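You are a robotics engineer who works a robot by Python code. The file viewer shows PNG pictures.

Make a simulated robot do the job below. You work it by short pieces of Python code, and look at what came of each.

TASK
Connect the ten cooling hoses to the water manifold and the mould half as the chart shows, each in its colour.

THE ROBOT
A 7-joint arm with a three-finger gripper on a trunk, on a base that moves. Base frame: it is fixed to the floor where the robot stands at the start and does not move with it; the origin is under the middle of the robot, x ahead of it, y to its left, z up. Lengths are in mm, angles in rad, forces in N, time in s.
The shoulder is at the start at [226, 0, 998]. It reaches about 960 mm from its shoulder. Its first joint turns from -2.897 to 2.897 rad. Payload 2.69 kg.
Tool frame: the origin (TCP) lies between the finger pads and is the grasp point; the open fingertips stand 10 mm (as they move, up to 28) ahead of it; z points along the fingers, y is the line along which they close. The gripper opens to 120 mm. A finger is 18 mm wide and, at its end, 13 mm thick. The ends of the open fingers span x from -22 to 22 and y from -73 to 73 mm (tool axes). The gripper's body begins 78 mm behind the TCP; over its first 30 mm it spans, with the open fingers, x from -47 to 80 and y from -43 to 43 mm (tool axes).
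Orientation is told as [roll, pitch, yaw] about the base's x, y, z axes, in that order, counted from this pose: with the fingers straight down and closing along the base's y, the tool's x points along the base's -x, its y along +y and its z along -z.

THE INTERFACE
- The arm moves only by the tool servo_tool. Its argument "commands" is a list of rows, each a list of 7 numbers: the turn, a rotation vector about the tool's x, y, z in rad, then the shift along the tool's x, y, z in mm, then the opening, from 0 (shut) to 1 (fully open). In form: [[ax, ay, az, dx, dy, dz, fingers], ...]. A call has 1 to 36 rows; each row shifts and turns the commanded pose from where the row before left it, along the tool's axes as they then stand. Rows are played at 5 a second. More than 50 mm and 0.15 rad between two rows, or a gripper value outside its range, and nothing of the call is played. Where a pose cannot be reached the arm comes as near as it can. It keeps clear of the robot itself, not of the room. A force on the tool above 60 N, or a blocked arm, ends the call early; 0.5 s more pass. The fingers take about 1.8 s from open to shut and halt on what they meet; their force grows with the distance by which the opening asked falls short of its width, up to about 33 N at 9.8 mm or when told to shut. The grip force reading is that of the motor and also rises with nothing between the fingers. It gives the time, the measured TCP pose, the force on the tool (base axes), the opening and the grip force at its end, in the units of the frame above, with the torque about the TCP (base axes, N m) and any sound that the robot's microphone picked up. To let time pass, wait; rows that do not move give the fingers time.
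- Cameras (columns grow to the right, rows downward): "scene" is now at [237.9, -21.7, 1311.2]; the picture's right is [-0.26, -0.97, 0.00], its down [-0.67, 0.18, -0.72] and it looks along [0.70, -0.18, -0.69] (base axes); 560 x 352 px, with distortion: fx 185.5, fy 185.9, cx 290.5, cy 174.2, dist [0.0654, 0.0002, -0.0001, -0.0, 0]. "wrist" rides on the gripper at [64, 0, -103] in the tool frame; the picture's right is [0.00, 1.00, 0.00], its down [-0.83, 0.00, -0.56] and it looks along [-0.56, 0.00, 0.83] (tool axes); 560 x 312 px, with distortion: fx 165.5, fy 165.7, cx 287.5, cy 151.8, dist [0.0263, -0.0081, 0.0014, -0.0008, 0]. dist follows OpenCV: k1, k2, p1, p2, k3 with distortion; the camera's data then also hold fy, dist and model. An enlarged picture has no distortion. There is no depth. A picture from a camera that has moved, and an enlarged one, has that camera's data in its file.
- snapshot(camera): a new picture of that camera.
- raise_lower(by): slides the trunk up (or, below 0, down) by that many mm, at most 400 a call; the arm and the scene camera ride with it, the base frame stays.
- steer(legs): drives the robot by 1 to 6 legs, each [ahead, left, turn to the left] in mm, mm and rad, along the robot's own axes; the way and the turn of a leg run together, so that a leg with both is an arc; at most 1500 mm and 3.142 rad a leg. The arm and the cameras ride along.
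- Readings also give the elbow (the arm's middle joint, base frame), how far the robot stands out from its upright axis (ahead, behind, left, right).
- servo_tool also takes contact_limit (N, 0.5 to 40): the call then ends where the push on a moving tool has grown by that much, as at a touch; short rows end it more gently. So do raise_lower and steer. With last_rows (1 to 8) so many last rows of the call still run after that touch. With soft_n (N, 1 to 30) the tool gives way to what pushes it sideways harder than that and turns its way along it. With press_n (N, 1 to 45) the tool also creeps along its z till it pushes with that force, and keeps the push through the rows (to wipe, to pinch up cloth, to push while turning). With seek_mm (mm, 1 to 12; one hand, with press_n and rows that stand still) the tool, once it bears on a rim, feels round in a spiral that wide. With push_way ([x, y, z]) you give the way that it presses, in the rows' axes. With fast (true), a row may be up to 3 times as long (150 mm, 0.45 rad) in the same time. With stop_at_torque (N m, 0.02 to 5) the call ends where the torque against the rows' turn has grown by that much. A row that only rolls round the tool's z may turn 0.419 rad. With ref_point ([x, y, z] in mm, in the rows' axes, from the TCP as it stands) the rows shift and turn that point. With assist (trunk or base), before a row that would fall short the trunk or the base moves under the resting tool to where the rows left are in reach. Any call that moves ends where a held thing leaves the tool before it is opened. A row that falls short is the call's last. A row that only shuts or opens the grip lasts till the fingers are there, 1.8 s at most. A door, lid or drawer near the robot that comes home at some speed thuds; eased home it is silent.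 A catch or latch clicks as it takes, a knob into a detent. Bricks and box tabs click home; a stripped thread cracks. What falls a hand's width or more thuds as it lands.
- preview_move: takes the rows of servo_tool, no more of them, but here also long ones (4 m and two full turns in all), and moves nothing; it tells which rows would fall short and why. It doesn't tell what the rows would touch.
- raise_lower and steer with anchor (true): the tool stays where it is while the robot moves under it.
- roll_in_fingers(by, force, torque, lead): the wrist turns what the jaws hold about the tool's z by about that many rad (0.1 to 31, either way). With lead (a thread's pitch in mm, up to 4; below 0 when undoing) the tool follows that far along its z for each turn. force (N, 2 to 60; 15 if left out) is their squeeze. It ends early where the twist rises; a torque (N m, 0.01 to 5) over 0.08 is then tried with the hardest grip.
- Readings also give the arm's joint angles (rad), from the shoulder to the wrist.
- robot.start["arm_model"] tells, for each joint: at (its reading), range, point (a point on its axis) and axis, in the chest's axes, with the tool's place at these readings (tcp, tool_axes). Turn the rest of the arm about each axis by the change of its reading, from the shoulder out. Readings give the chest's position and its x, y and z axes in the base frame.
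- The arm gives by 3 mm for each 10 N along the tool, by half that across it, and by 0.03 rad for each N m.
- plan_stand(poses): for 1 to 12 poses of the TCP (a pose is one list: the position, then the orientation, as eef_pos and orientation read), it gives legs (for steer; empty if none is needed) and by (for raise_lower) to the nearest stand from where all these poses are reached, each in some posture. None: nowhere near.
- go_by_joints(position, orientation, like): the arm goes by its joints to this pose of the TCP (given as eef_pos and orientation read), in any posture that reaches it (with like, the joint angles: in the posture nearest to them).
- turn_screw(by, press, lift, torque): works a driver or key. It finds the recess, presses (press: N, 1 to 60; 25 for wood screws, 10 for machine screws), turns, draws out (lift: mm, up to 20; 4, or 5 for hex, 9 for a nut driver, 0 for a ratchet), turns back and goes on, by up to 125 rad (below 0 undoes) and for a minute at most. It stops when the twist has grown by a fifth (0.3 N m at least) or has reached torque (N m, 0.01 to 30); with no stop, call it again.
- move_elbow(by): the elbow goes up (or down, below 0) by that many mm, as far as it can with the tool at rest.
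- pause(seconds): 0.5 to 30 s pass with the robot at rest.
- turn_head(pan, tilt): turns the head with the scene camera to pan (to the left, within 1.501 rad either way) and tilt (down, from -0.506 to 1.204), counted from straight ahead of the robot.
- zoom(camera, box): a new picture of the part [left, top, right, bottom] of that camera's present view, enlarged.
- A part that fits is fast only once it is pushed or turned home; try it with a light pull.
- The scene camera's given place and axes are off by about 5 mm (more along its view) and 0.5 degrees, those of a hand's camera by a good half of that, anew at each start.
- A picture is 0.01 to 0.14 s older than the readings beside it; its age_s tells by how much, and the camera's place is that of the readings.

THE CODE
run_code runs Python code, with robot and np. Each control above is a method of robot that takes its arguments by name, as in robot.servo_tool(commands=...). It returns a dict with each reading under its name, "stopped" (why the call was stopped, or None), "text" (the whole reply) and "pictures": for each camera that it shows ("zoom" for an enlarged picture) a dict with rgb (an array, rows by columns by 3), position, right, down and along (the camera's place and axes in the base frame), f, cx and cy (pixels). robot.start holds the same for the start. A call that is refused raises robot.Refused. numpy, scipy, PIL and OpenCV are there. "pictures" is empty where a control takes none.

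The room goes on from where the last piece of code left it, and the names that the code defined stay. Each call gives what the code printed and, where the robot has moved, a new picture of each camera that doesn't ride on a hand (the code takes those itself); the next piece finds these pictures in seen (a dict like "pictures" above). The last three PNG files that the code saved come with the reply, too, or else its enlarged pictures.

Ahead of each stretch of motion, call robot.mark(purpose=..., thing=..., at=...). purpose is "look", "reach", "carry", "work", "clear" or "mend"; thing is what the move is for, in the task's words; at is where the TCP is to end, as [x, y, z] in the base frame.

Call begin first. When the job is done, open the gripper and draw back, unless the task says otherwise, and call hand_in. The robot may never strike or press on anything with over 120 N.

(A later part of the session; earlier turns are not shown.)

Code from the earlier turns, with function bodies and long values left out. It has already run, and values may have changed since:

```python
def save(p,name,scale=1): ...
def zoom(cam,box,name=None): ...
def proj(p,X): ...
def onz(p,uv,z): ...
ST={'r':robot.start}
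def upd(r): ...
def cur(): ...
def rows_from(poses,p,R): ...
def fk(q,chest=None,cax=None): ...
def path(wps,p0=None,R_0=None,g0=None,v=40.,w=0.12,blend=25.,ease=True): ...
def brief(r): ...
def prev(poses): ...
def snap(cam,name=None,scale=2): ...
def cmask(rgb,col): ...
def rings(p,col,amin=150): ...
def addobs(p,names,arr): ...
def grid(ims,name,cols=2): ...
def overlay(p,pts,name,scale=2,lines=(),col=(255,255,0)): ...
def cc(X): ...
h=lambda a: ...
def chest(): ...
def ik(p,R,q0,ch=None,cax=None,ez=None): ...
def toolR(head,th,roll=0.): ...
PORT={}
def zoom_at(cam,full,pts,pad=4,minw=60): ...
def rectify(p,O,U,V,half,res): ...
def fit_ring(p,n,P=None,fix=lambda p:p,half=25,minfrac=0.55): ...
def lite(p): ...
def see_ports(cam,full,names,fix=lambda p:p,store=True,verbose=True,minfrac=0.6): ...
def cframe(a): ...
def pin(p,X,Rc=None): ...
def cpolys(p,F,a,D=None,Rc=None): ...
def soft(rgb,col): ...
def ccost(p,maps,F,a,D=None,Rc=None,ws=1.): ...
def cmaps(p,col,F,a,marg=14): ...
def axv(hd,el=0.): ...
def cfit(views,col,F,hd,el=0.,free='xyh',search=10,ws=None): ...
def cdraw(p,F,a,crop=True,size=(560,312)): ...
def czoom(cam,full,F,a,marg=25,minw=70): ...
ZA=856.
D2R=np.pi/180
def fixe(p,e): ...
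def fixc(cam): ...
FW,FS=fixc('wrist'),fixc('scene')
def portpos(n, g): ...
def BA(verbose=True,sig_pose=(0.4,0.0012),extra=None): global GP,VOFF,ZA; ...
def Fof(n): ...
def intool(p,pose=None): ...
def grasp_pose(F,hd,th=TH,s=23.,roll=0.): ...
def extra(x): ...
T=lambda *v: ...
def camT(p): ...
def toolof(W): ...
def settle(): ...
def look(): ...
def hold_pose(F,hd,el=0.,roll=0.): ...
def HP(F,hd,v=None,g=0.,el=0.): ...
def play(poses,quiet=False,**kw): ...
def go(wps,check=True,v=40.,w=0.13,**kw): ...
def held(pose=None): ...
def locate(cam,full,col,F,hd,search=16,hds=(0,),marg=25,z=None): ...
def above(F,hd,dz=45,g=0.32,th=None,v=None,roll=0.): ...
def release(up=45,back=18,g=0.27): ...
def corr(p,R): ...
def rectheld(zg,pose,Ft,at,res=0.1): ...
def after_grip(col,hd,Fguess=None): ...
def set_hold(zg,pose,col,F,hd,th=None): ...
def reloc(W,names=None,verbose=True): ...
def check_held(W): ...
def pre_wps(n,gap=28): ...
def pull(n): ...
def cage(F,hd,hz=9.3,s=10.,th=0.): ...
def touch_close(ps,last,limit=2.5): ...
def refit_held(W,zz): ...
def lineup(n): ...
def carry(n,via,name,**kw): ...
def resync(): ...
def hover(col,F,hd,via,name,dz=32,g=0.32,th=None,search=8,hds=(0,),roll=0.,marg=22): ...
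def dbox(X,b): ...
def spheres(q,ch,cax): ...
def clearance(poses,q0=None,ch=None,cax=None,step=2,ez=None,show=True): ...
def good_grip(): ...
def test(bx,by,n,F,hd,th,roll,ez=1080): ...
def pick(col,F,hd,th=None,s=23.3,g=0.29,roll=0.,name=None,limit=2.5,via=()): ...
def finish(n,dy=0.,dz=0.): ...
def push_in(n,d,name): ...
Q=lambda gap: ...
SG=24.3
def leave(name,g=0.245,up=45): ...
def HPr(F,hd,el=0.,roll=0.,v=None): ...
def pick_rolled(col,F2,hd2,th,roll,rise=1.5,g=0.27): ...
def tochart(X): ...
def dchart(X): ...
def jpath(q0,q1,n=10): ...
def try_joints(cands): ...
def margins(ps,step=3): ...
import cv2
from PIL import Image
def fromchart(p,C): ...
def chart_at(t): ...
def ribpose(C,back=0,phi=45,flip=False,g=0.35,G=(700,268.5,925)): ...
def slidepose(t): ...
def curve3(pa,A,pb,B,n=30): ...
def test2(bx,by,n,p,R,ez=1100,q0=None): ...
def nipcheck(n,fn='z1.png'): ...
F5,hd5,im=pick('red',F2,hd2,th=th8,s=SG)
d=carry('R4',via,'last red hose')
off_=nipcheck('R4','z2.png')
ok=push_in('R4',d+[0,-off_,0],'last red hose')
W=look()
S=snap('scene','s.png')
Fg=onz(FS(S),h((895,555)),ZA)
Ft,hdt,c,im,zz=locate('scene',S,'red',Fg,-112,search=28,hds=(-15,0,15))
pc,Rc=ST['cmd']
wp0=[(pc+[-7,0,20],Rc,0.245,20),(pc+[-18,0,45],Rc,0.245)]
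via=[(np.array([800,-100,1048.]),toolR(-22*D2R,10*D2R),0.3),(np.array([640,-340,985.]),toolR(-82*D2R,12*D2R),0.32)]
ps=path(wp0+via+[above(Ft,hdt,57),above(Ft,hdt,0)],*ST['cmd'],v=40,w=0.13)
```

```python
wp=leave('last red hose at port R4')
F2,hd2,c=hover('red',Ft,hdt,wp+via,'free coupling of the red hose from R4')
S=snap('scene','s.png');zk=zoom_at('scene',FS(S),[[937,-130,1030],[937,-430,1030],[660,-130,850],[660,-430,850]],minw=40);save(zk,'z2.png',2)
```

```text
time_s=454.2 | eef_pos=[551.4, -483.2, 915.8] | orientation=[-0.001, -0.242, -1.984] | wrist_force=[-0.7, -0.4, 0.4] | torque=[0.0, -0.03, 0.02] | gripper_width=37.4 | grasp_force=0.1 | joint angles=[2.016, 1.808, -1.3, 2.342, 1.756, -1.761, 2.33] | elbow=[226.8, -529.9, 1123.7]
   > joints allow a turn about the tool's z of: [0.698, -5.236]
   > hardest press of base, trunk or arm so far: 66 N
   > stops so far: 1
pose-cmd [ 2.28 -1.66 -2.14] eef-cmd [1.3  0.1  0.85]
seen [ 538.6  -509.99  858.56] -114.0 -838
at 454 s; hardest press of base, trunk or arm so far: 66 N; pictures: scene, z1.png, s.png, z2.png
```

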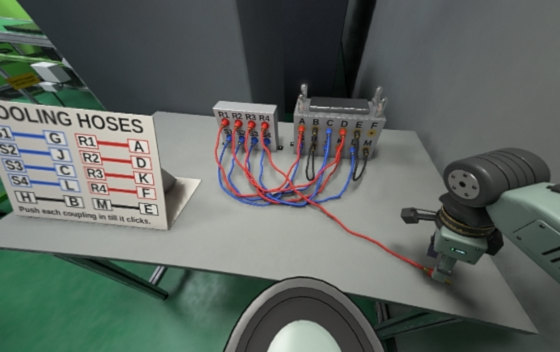

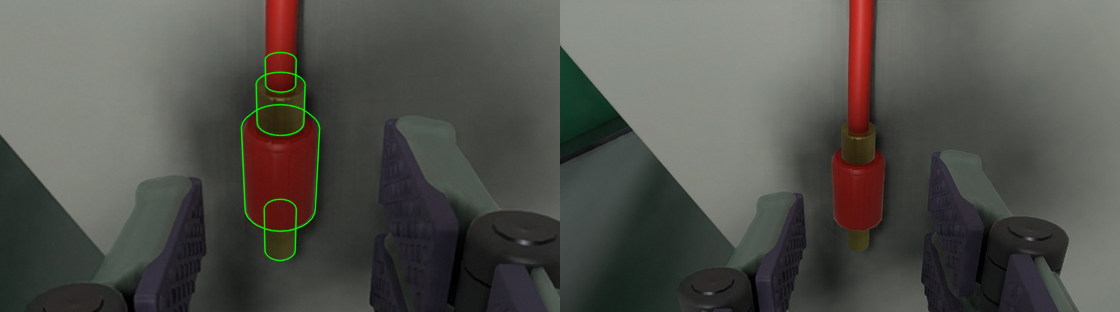

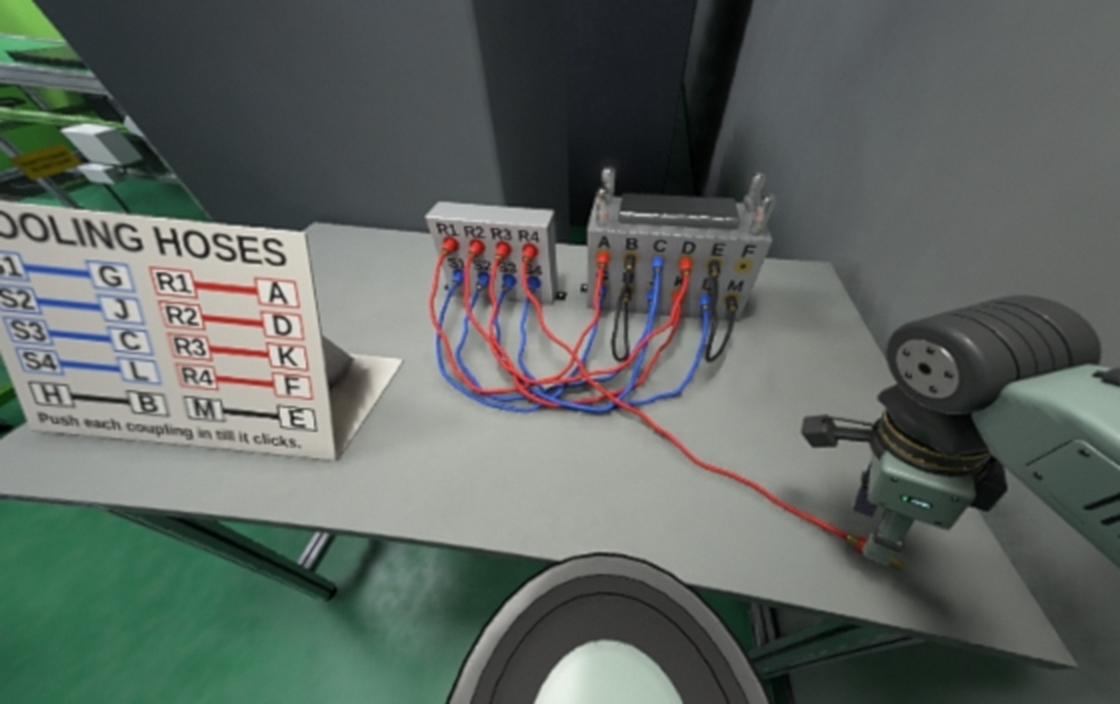

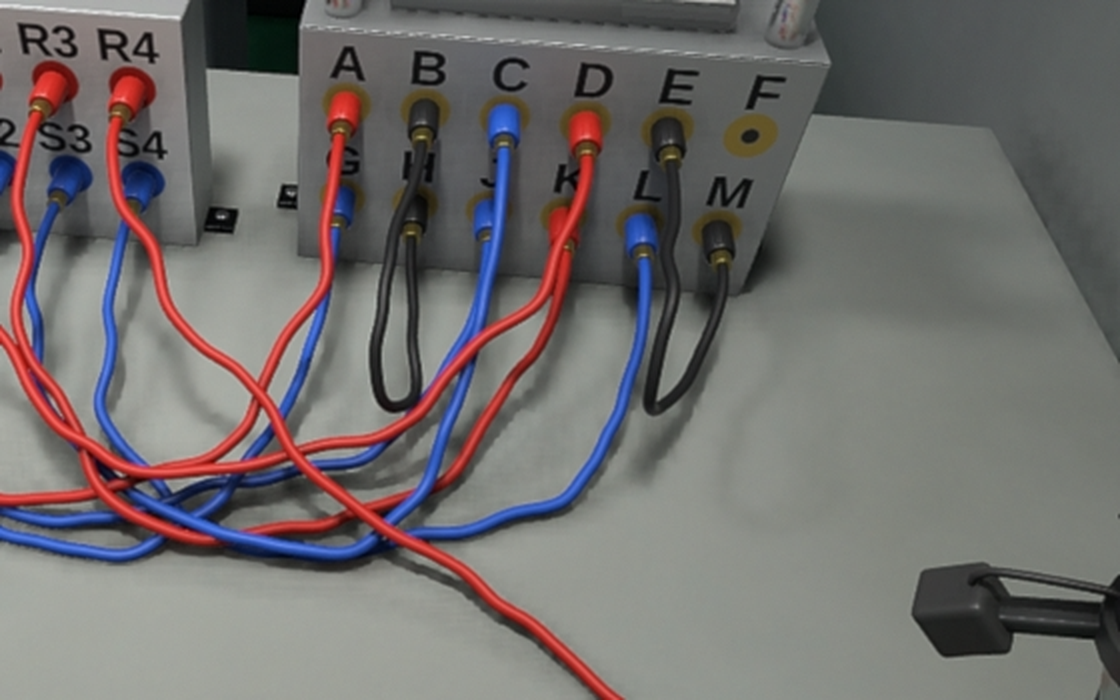

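```python
F5,hd5,im=pick('red',F2,hd2,s=SG);print(good_grip())
if good_grip():
    via=[HP(F5+[0,0,30],hd5,20),HP([600,-485,918],-82),HP([690,-435,938],-40),HP([780,-402,962],-8),HP([840,-389,976],0)]
    ps=path(via+pre_wps('F'),*ST['cmd'],v=40,w=0.13);clearance(ps,step=1)
    d=carry('F',via,'red hose from R4');off_=nipcheck('F','z2.png')
else: grid([im],'z1.png')
```

```text
time_s=457.7 | eef_pos=[551.3, -480.7, 882.4] | orientation=[0.0, -0.24, -1.994] | wrist_force=[0.3, 0.0, 0.3] | torque=[-0.01, 0.01, -0.02] | gripper_width=18.7 | grasp_force=32.8 | joint angles=[2.014, 1.784, -1.382, 2.379, 1.686, -1.719, 2.367] | elbow=[228.3, -533.0, 1109.0]
   > mean force: [0.12, 0.05, 0.21]
   > joints allow a turn about the tool's z of: [0.524, -5.236]
   > a touch in row 8; it went on from row 13
   > hardest press of base, trunk or arm so far: 66 N
   > stops so far: 1
held F [ 537.75 -510.07  859.71] hd -113.9 cost -762 | tool F [-24.7    0.44  29.33] a [-971.38    4.29  237.5 ] s 25.4 zg 23.3 | free fit [-26.19   0.41  32.04] TCP z 882.3 cmd z 882.4
True
ik err 0.0 max|q| [2.02 1.81 1.37 2.37 1.76 1.76 2.36] {'mould': (67, 'body'), 'pinFR': (50, 'body'), 'wall': (64, 'elbow'), 'plate': (69, 'body')}
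time_s=462.3 | eef_pos=[878.9, -386.7, 998.7] | orientation=[-0.005, -0.243, -0.009] | wrist_force=[-0.2, 0.6, -0.9] | torque=[0.0, 0.03, 0.01] | gripper_width=18.7 | grasp_force=32.9 | joint angles=[1.204, 1.791, -1.267, 1.62, 1.698, -1.642, 0.473] | elbow=[502.6, -512.4, 1118.8]
   > joints allow a turn about the tool's z of: [2.443, -3.491]
   > hardest press of base, trunk or arm so far: 66 N
   > stops so far: 1
reloc ['H', 'K', 'M', 'B', 'C', 'D', 'F'] shift [ 0.43 -0.23  0.09] rot [ 1.26  0.79 -0.78] cost 8.0
F tip to port [12.03  2.08  0.16] axis [999.99  -5.18   1.75] pose-cmd [-0.07 -1.79 -0.24]
in-hand change: along 0.1 side 0.3 yaw -0.0 deg, tip side 0.3 -647
nipple edges -4.9 4.3 offset -0.3
at 462 s; hardest press of base, trunk or arm so far: 66 N; pictures: scene, w.png, z1.png, z2.png
```

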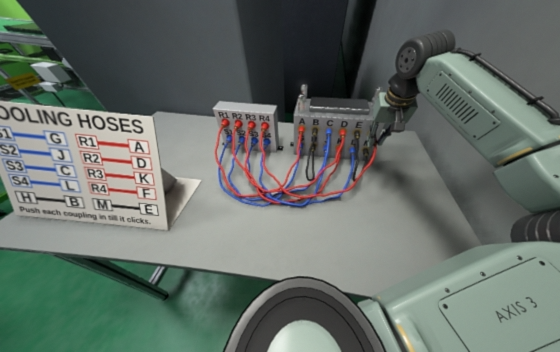

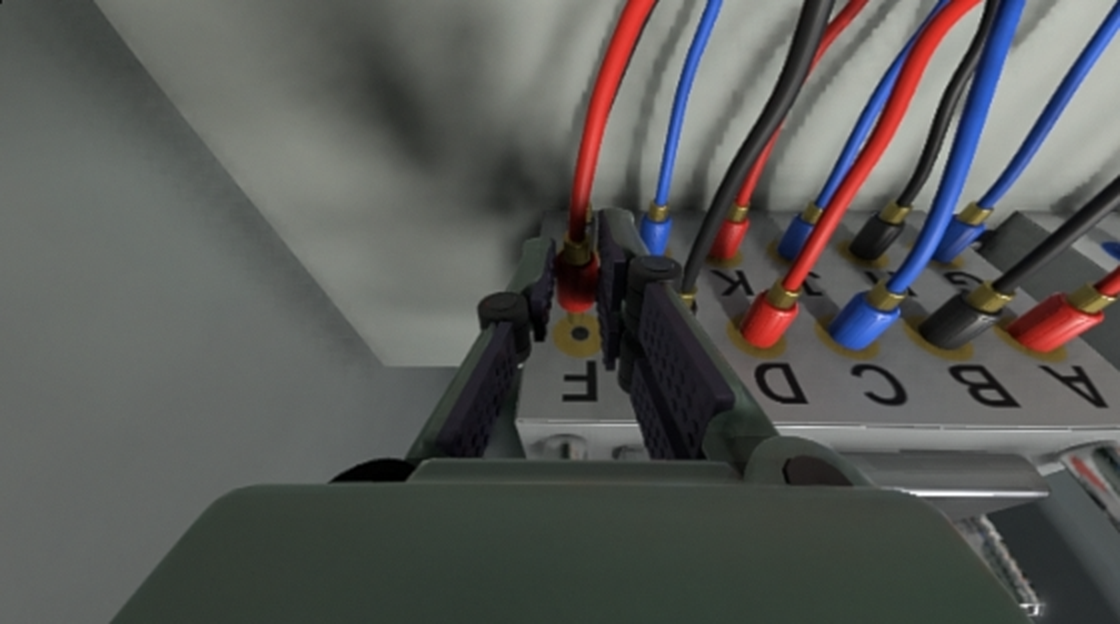

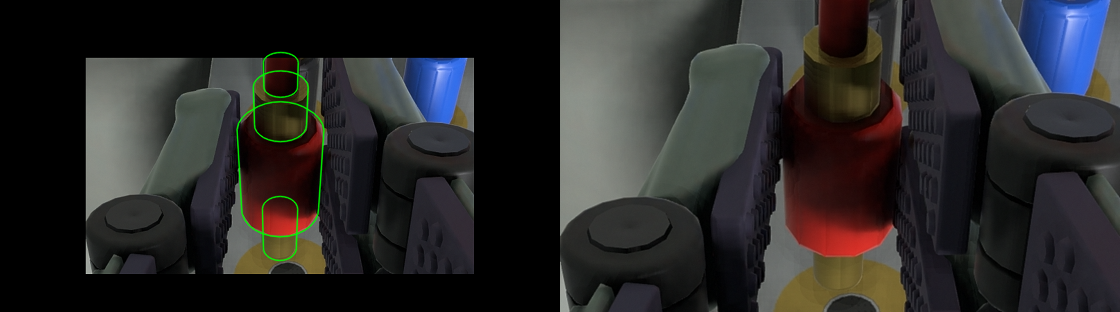

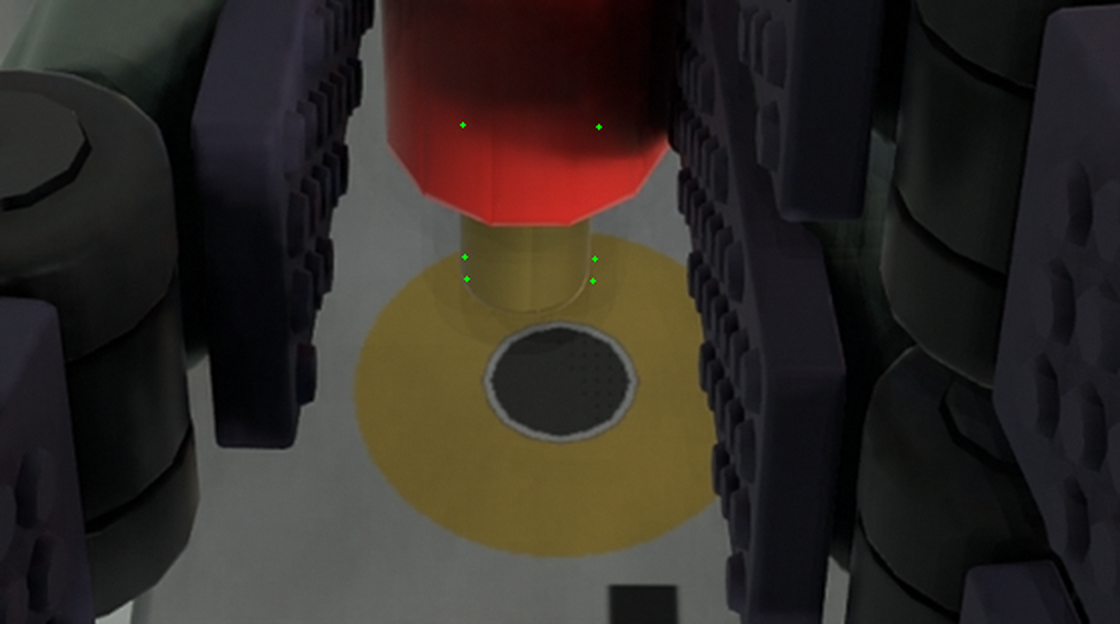

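```python
ok=push_in('F',d+[0,-off_,0],'red hose from R4');print(ok)
W=look();save(W,'w.png',2)
```

```text
time_s=465.8 | eef_pos=[908.0, -384.2, 1000.2] | orientation=[-0.005, -0.225, -0.005] | wrist_force=[-19.3, 0.4, -0.7] | torque=[-0.01, 0.34, 0.09] | gripper_width=18.7 | grasp_force=32.5 | joint angles=[1.112, 1.806, -1.304, 1.487, 1.695, -1.648, 0.428] | elbow=[530.2, -497.8, 1122.2]
   > joints allow a turn about the tool's z of: [2.618, -3.316]
   > heard: snap
   > hardest press of base, trunk or arm so far: 66 N
   > stops so far: 1
pull force [9.38, -1.52, -0.57] gap [-0.8  -0.49  0.92] []
True
at 467 s; hardest press of base, trunk or arm so far: 66 N; pictures: scene, w.png
```

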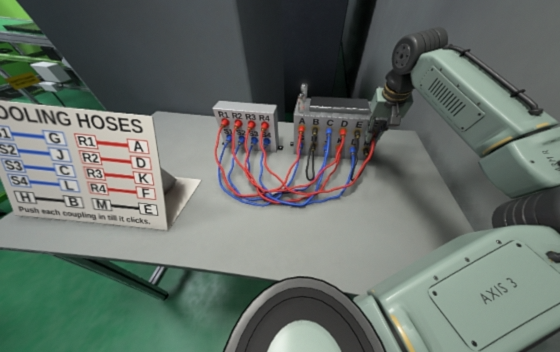

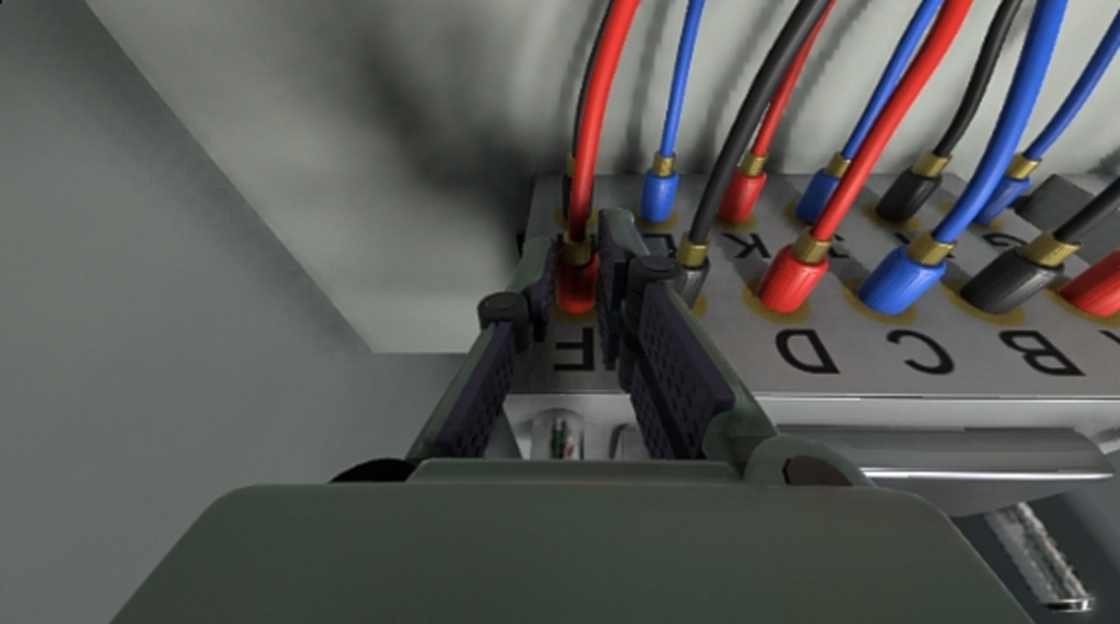

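```python
pc,Rc=ST['cmd'];wp0=[(pc+[-7,0,20],Rc,0.245,20),(pc+[-18,0,45],Rc,0.245)]
via=[(np.array([810,-405,1075.]),toolR(5*D2R,18*D2R),0.5),(np.array([680,-450,1085.]),toolR(25*D2R,28*D2R),1.0)]
ps=path(wp0+via,*ST['cmd'],v=40,w=0.13);clearance(ps,step=1);margins(ps,2)
wp=leave('red hose at port F');robot.mark(purpose='clear',thing='hoses, job done',at=[680.,-450.,1085.])
r=go(wp+via)
W=look();save(W,'w.png',2)
S=snap('scene','s.png');Sf=FS(S)
za=zoom_at('scene',Sf,[[937,175,1030],[937,-420,1030],[650,175,850],[650,-420,850]],minw=40);save(za,'z1.png',2)
zm=zoom_at('scene',Sf,[[937,175,1030],[937,-44,1030],[860,175,870],[860,-44,870]],minw=40);zo_=zoom_at('scene',Sf,[[937,-114,1030],[937,-414,1030],[860,-114,870],[860,-414,870]],minw=40)
grid([zm['rgb'],zo_['rgb']],'z2.png');save(W,'w.png',2)
```

```text
ik err 0.0 max|q| [1.72 1.85 1.29 1.96 1.95 1.78 0.44] {'mould': (60, 'body'), 'pinFR': (28, 'body'), 'wall': (59, 'elbow'), 'plate': (53, 'body')}
[ 901. -384. 1002.] [ 1.14  1.81 -1.29  1.53  1.69 -1.64  0.44] elbow [ 522. -503. 1121.] wrist [ 846. -383. 1230.] 0.0
[ 892. -384. 1026.] [ 1.15  1.84 -1.25  1.53  1.72 -1.67  0.44] elbow [ 516. -503. 1133.] wrist [ 835. -383. 1254.] 0.0
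[ 838. -397. 1063.] [ 1.31  1.84 -1.13  1.66  1.79 -1.71  0.4 ] elbow [ 467. -524. 1139.] wrist [ 772. -400. 1289.] 0.0
[ 775. -417. 1078.] [ 1.49  1.76 -0.98  1.82  1.84 -1.72  0.27] elbow [ 403. -548. 1114.] wrist [ 693. -434. 1298.] 0.0
[ 714. -438. 1082.] [ 1.64  1.63 -0.86  1.93  1.9  -1.76  0.07] elbow [ 347. -560. 1074.] wrist [ 620. -473. 1295.] 0.0
[ 680. -450. 1085.] [ 1.72  1.56 -0.8   1.96  1.95 -1.79 -0.05] elbow [ 319. -562. 1050.] wrist [ 580. -497. 1293.] 0.0
[ 680. -450. 1085.] [ 1.72  1.56 -0.8   1.96  1.95 -1.79 -0.05] elbow [ 319. -562. 1050.] wrist [ 580. -497. 1293.] 0.0
time_s=470.2 | eef_pos=[681.2, -449.9, 1084.7] | orientation=[-0.004, -0.494, 0.437] | wrist_force=[0.3, -0.4, -1.0] | torque=[0.02, 0.03, -0.02] | gripper_width=120.0 | grasp_force=0.1 | joint angles=[1.747, 1.595, -0.827, 1.96, 1.972, -1.744, -0.072] | elbow=[308.6, -557.7, 1060.3]
   > joints allow a turn about the tool's z of: [2.269, -2.967]
   > hardest press of base, trunk or arm so far: 66 N
   > stops so far: 1
at 470 s; hardest press of base, trunk or arm so far: 66 N; pictures: scene, z1.png, z2.png, w.png
```

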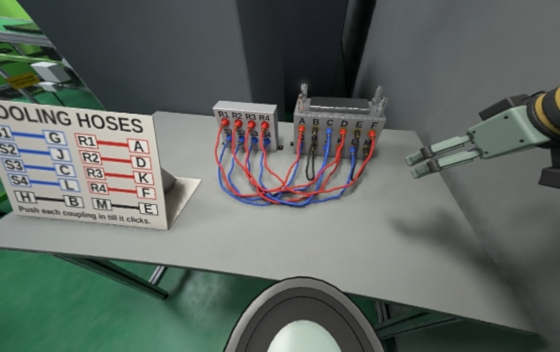

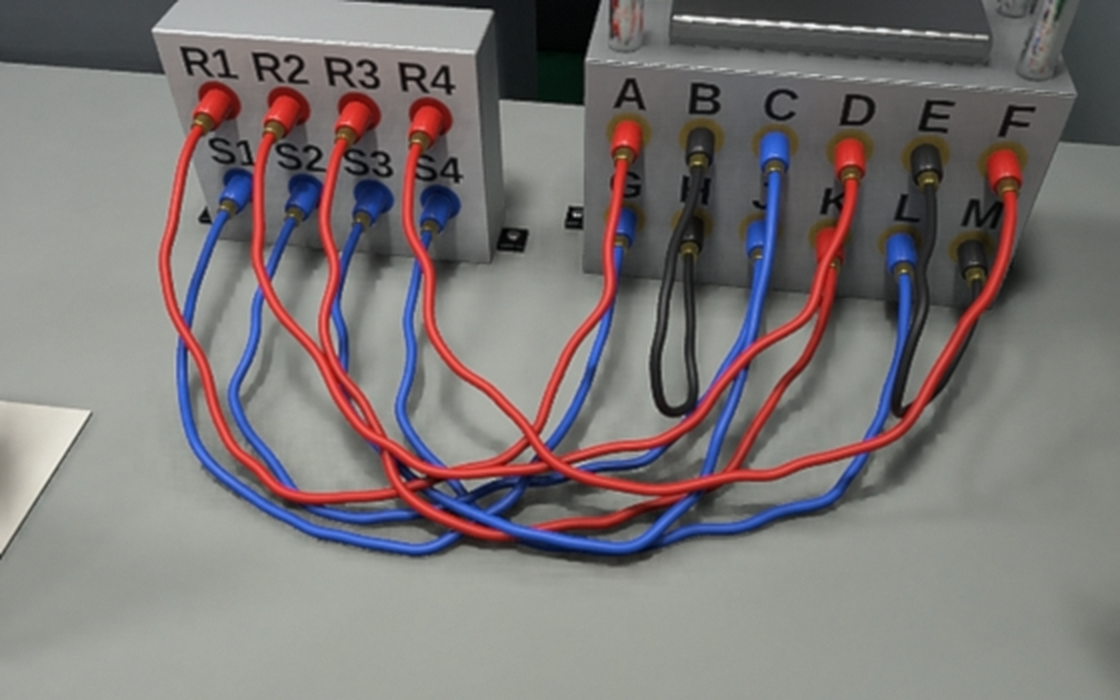

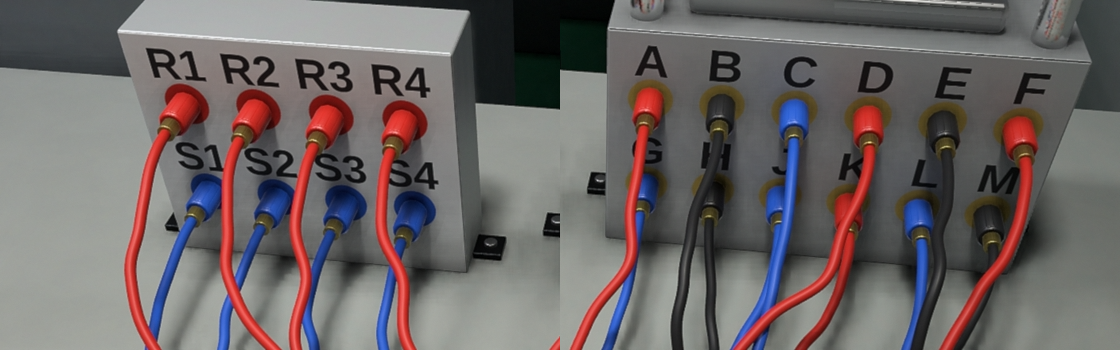

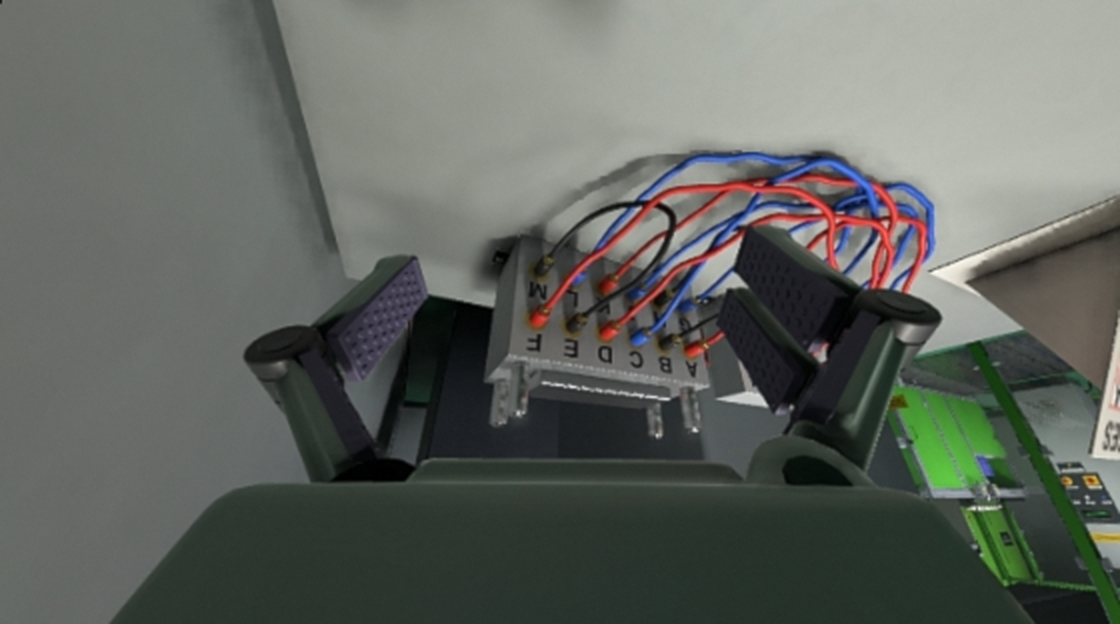

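```python
Wf=FW(W)
z_a=zoom_at('wrist',Wf,[[937,-410,1000],[937,-270,1000],[880,-410,890],[880,-270,890]],minw=40)
z_b=zoom_at('wrist',Wf,[[937,-290,1000],[937,-120,1000],[880,-290,890],[880,-120,890]],minw=40)
def mark_rears(z,fx,names):
    im=np.array(z['rgb']).copy();zf=fx(z)
    for n in names:
        for dx in(0,-30):
            uv=proj(zf,[PORT[n]+[dx,0,9.5]]).reshape(2);cv2.circle(im,(int(round(uv[0])),int(round(uv[1]))),2,(0,255,0),-1)
    return im
Image.fromarray(mark_rears(z_a,FW,'FEDKLM')).resize((1120,624),Image.LANCZOS).save('z1.png')
Image.fromarray(mark_rears(z_b,FW,'ABCDGHJK')).resize((1120,624),Image.LANCZOS).save('z2.png')
zc_=zoom('scene',[0,90,220,240]);zc_['cam']='scene';save(zc_,'z3.png',2)
print('chart foot corners',onz(Sf,h((402,360)),852),onz(Sf,h((336,460)),853),onz(Sf,h((33,431)),853))
```

```text
chart foot corners [749.01 188.97 852.  ] [558.88 186.37 853.  ] [555.81 607.39 853.  ]
at 470 s; hardest press of base, trunk or arm so far: 66 N; pictures: z1.png, z2.png, z3.png
```

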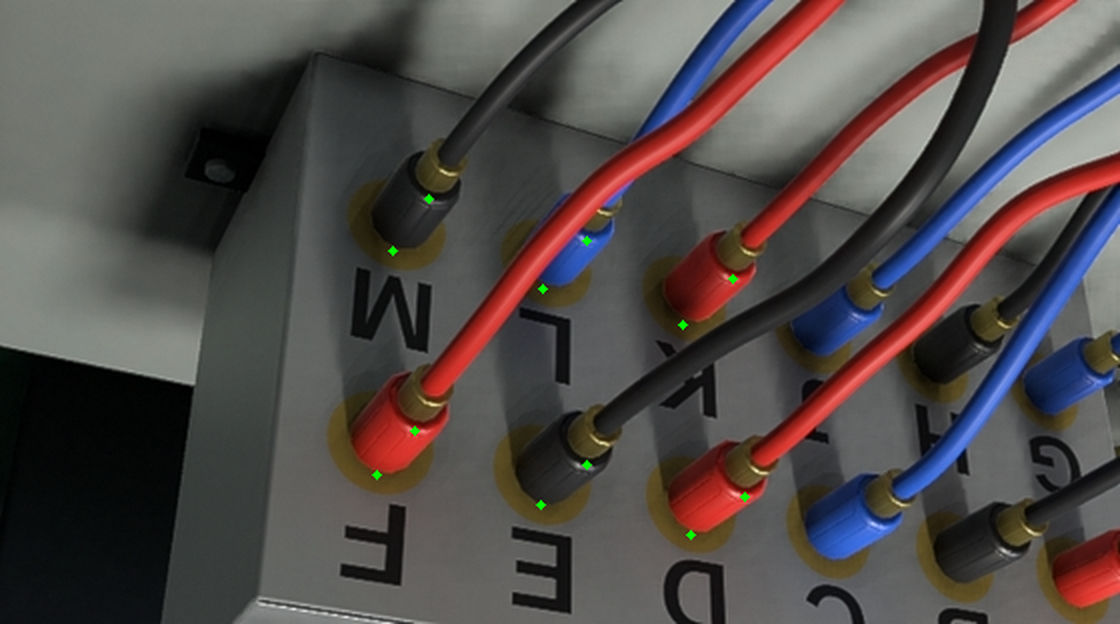

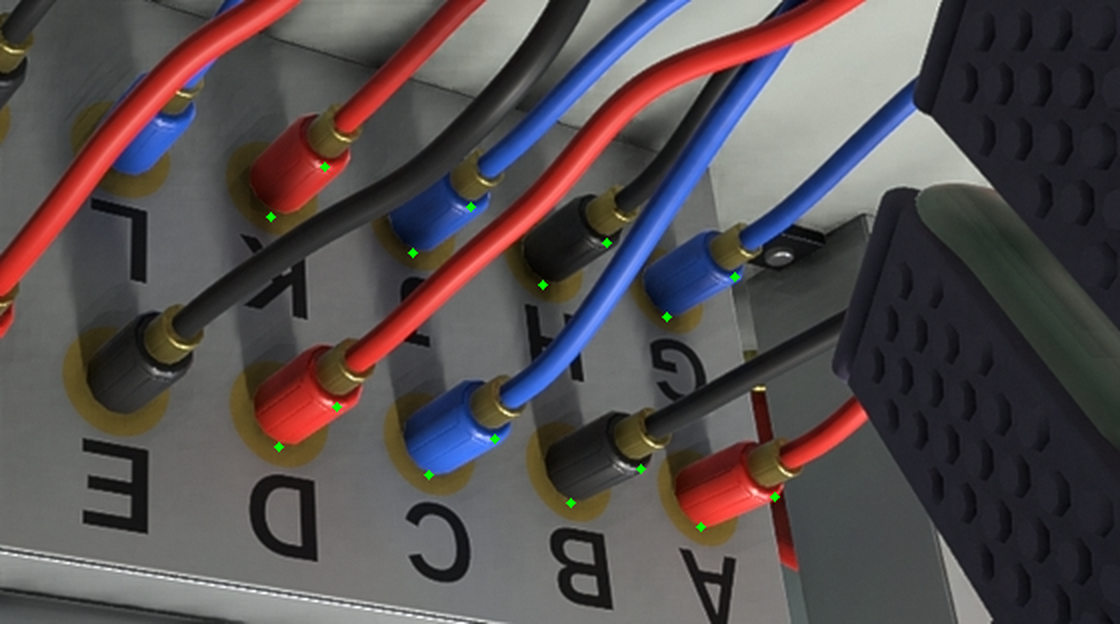

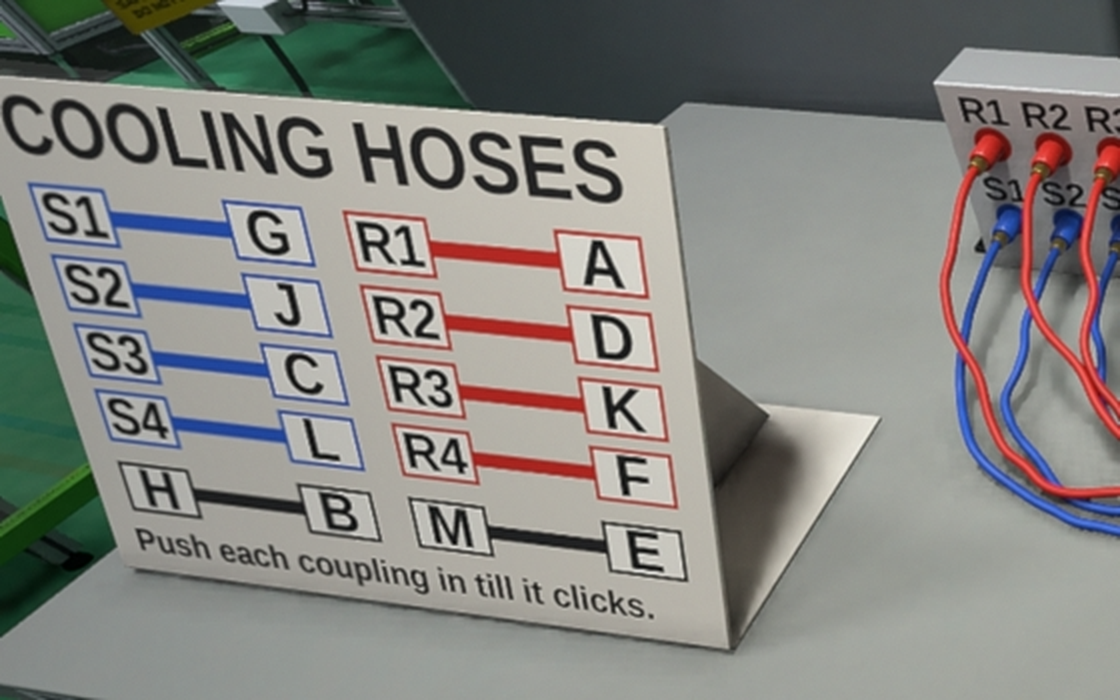

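Request:
hand_in()

```text
Handed in.
```

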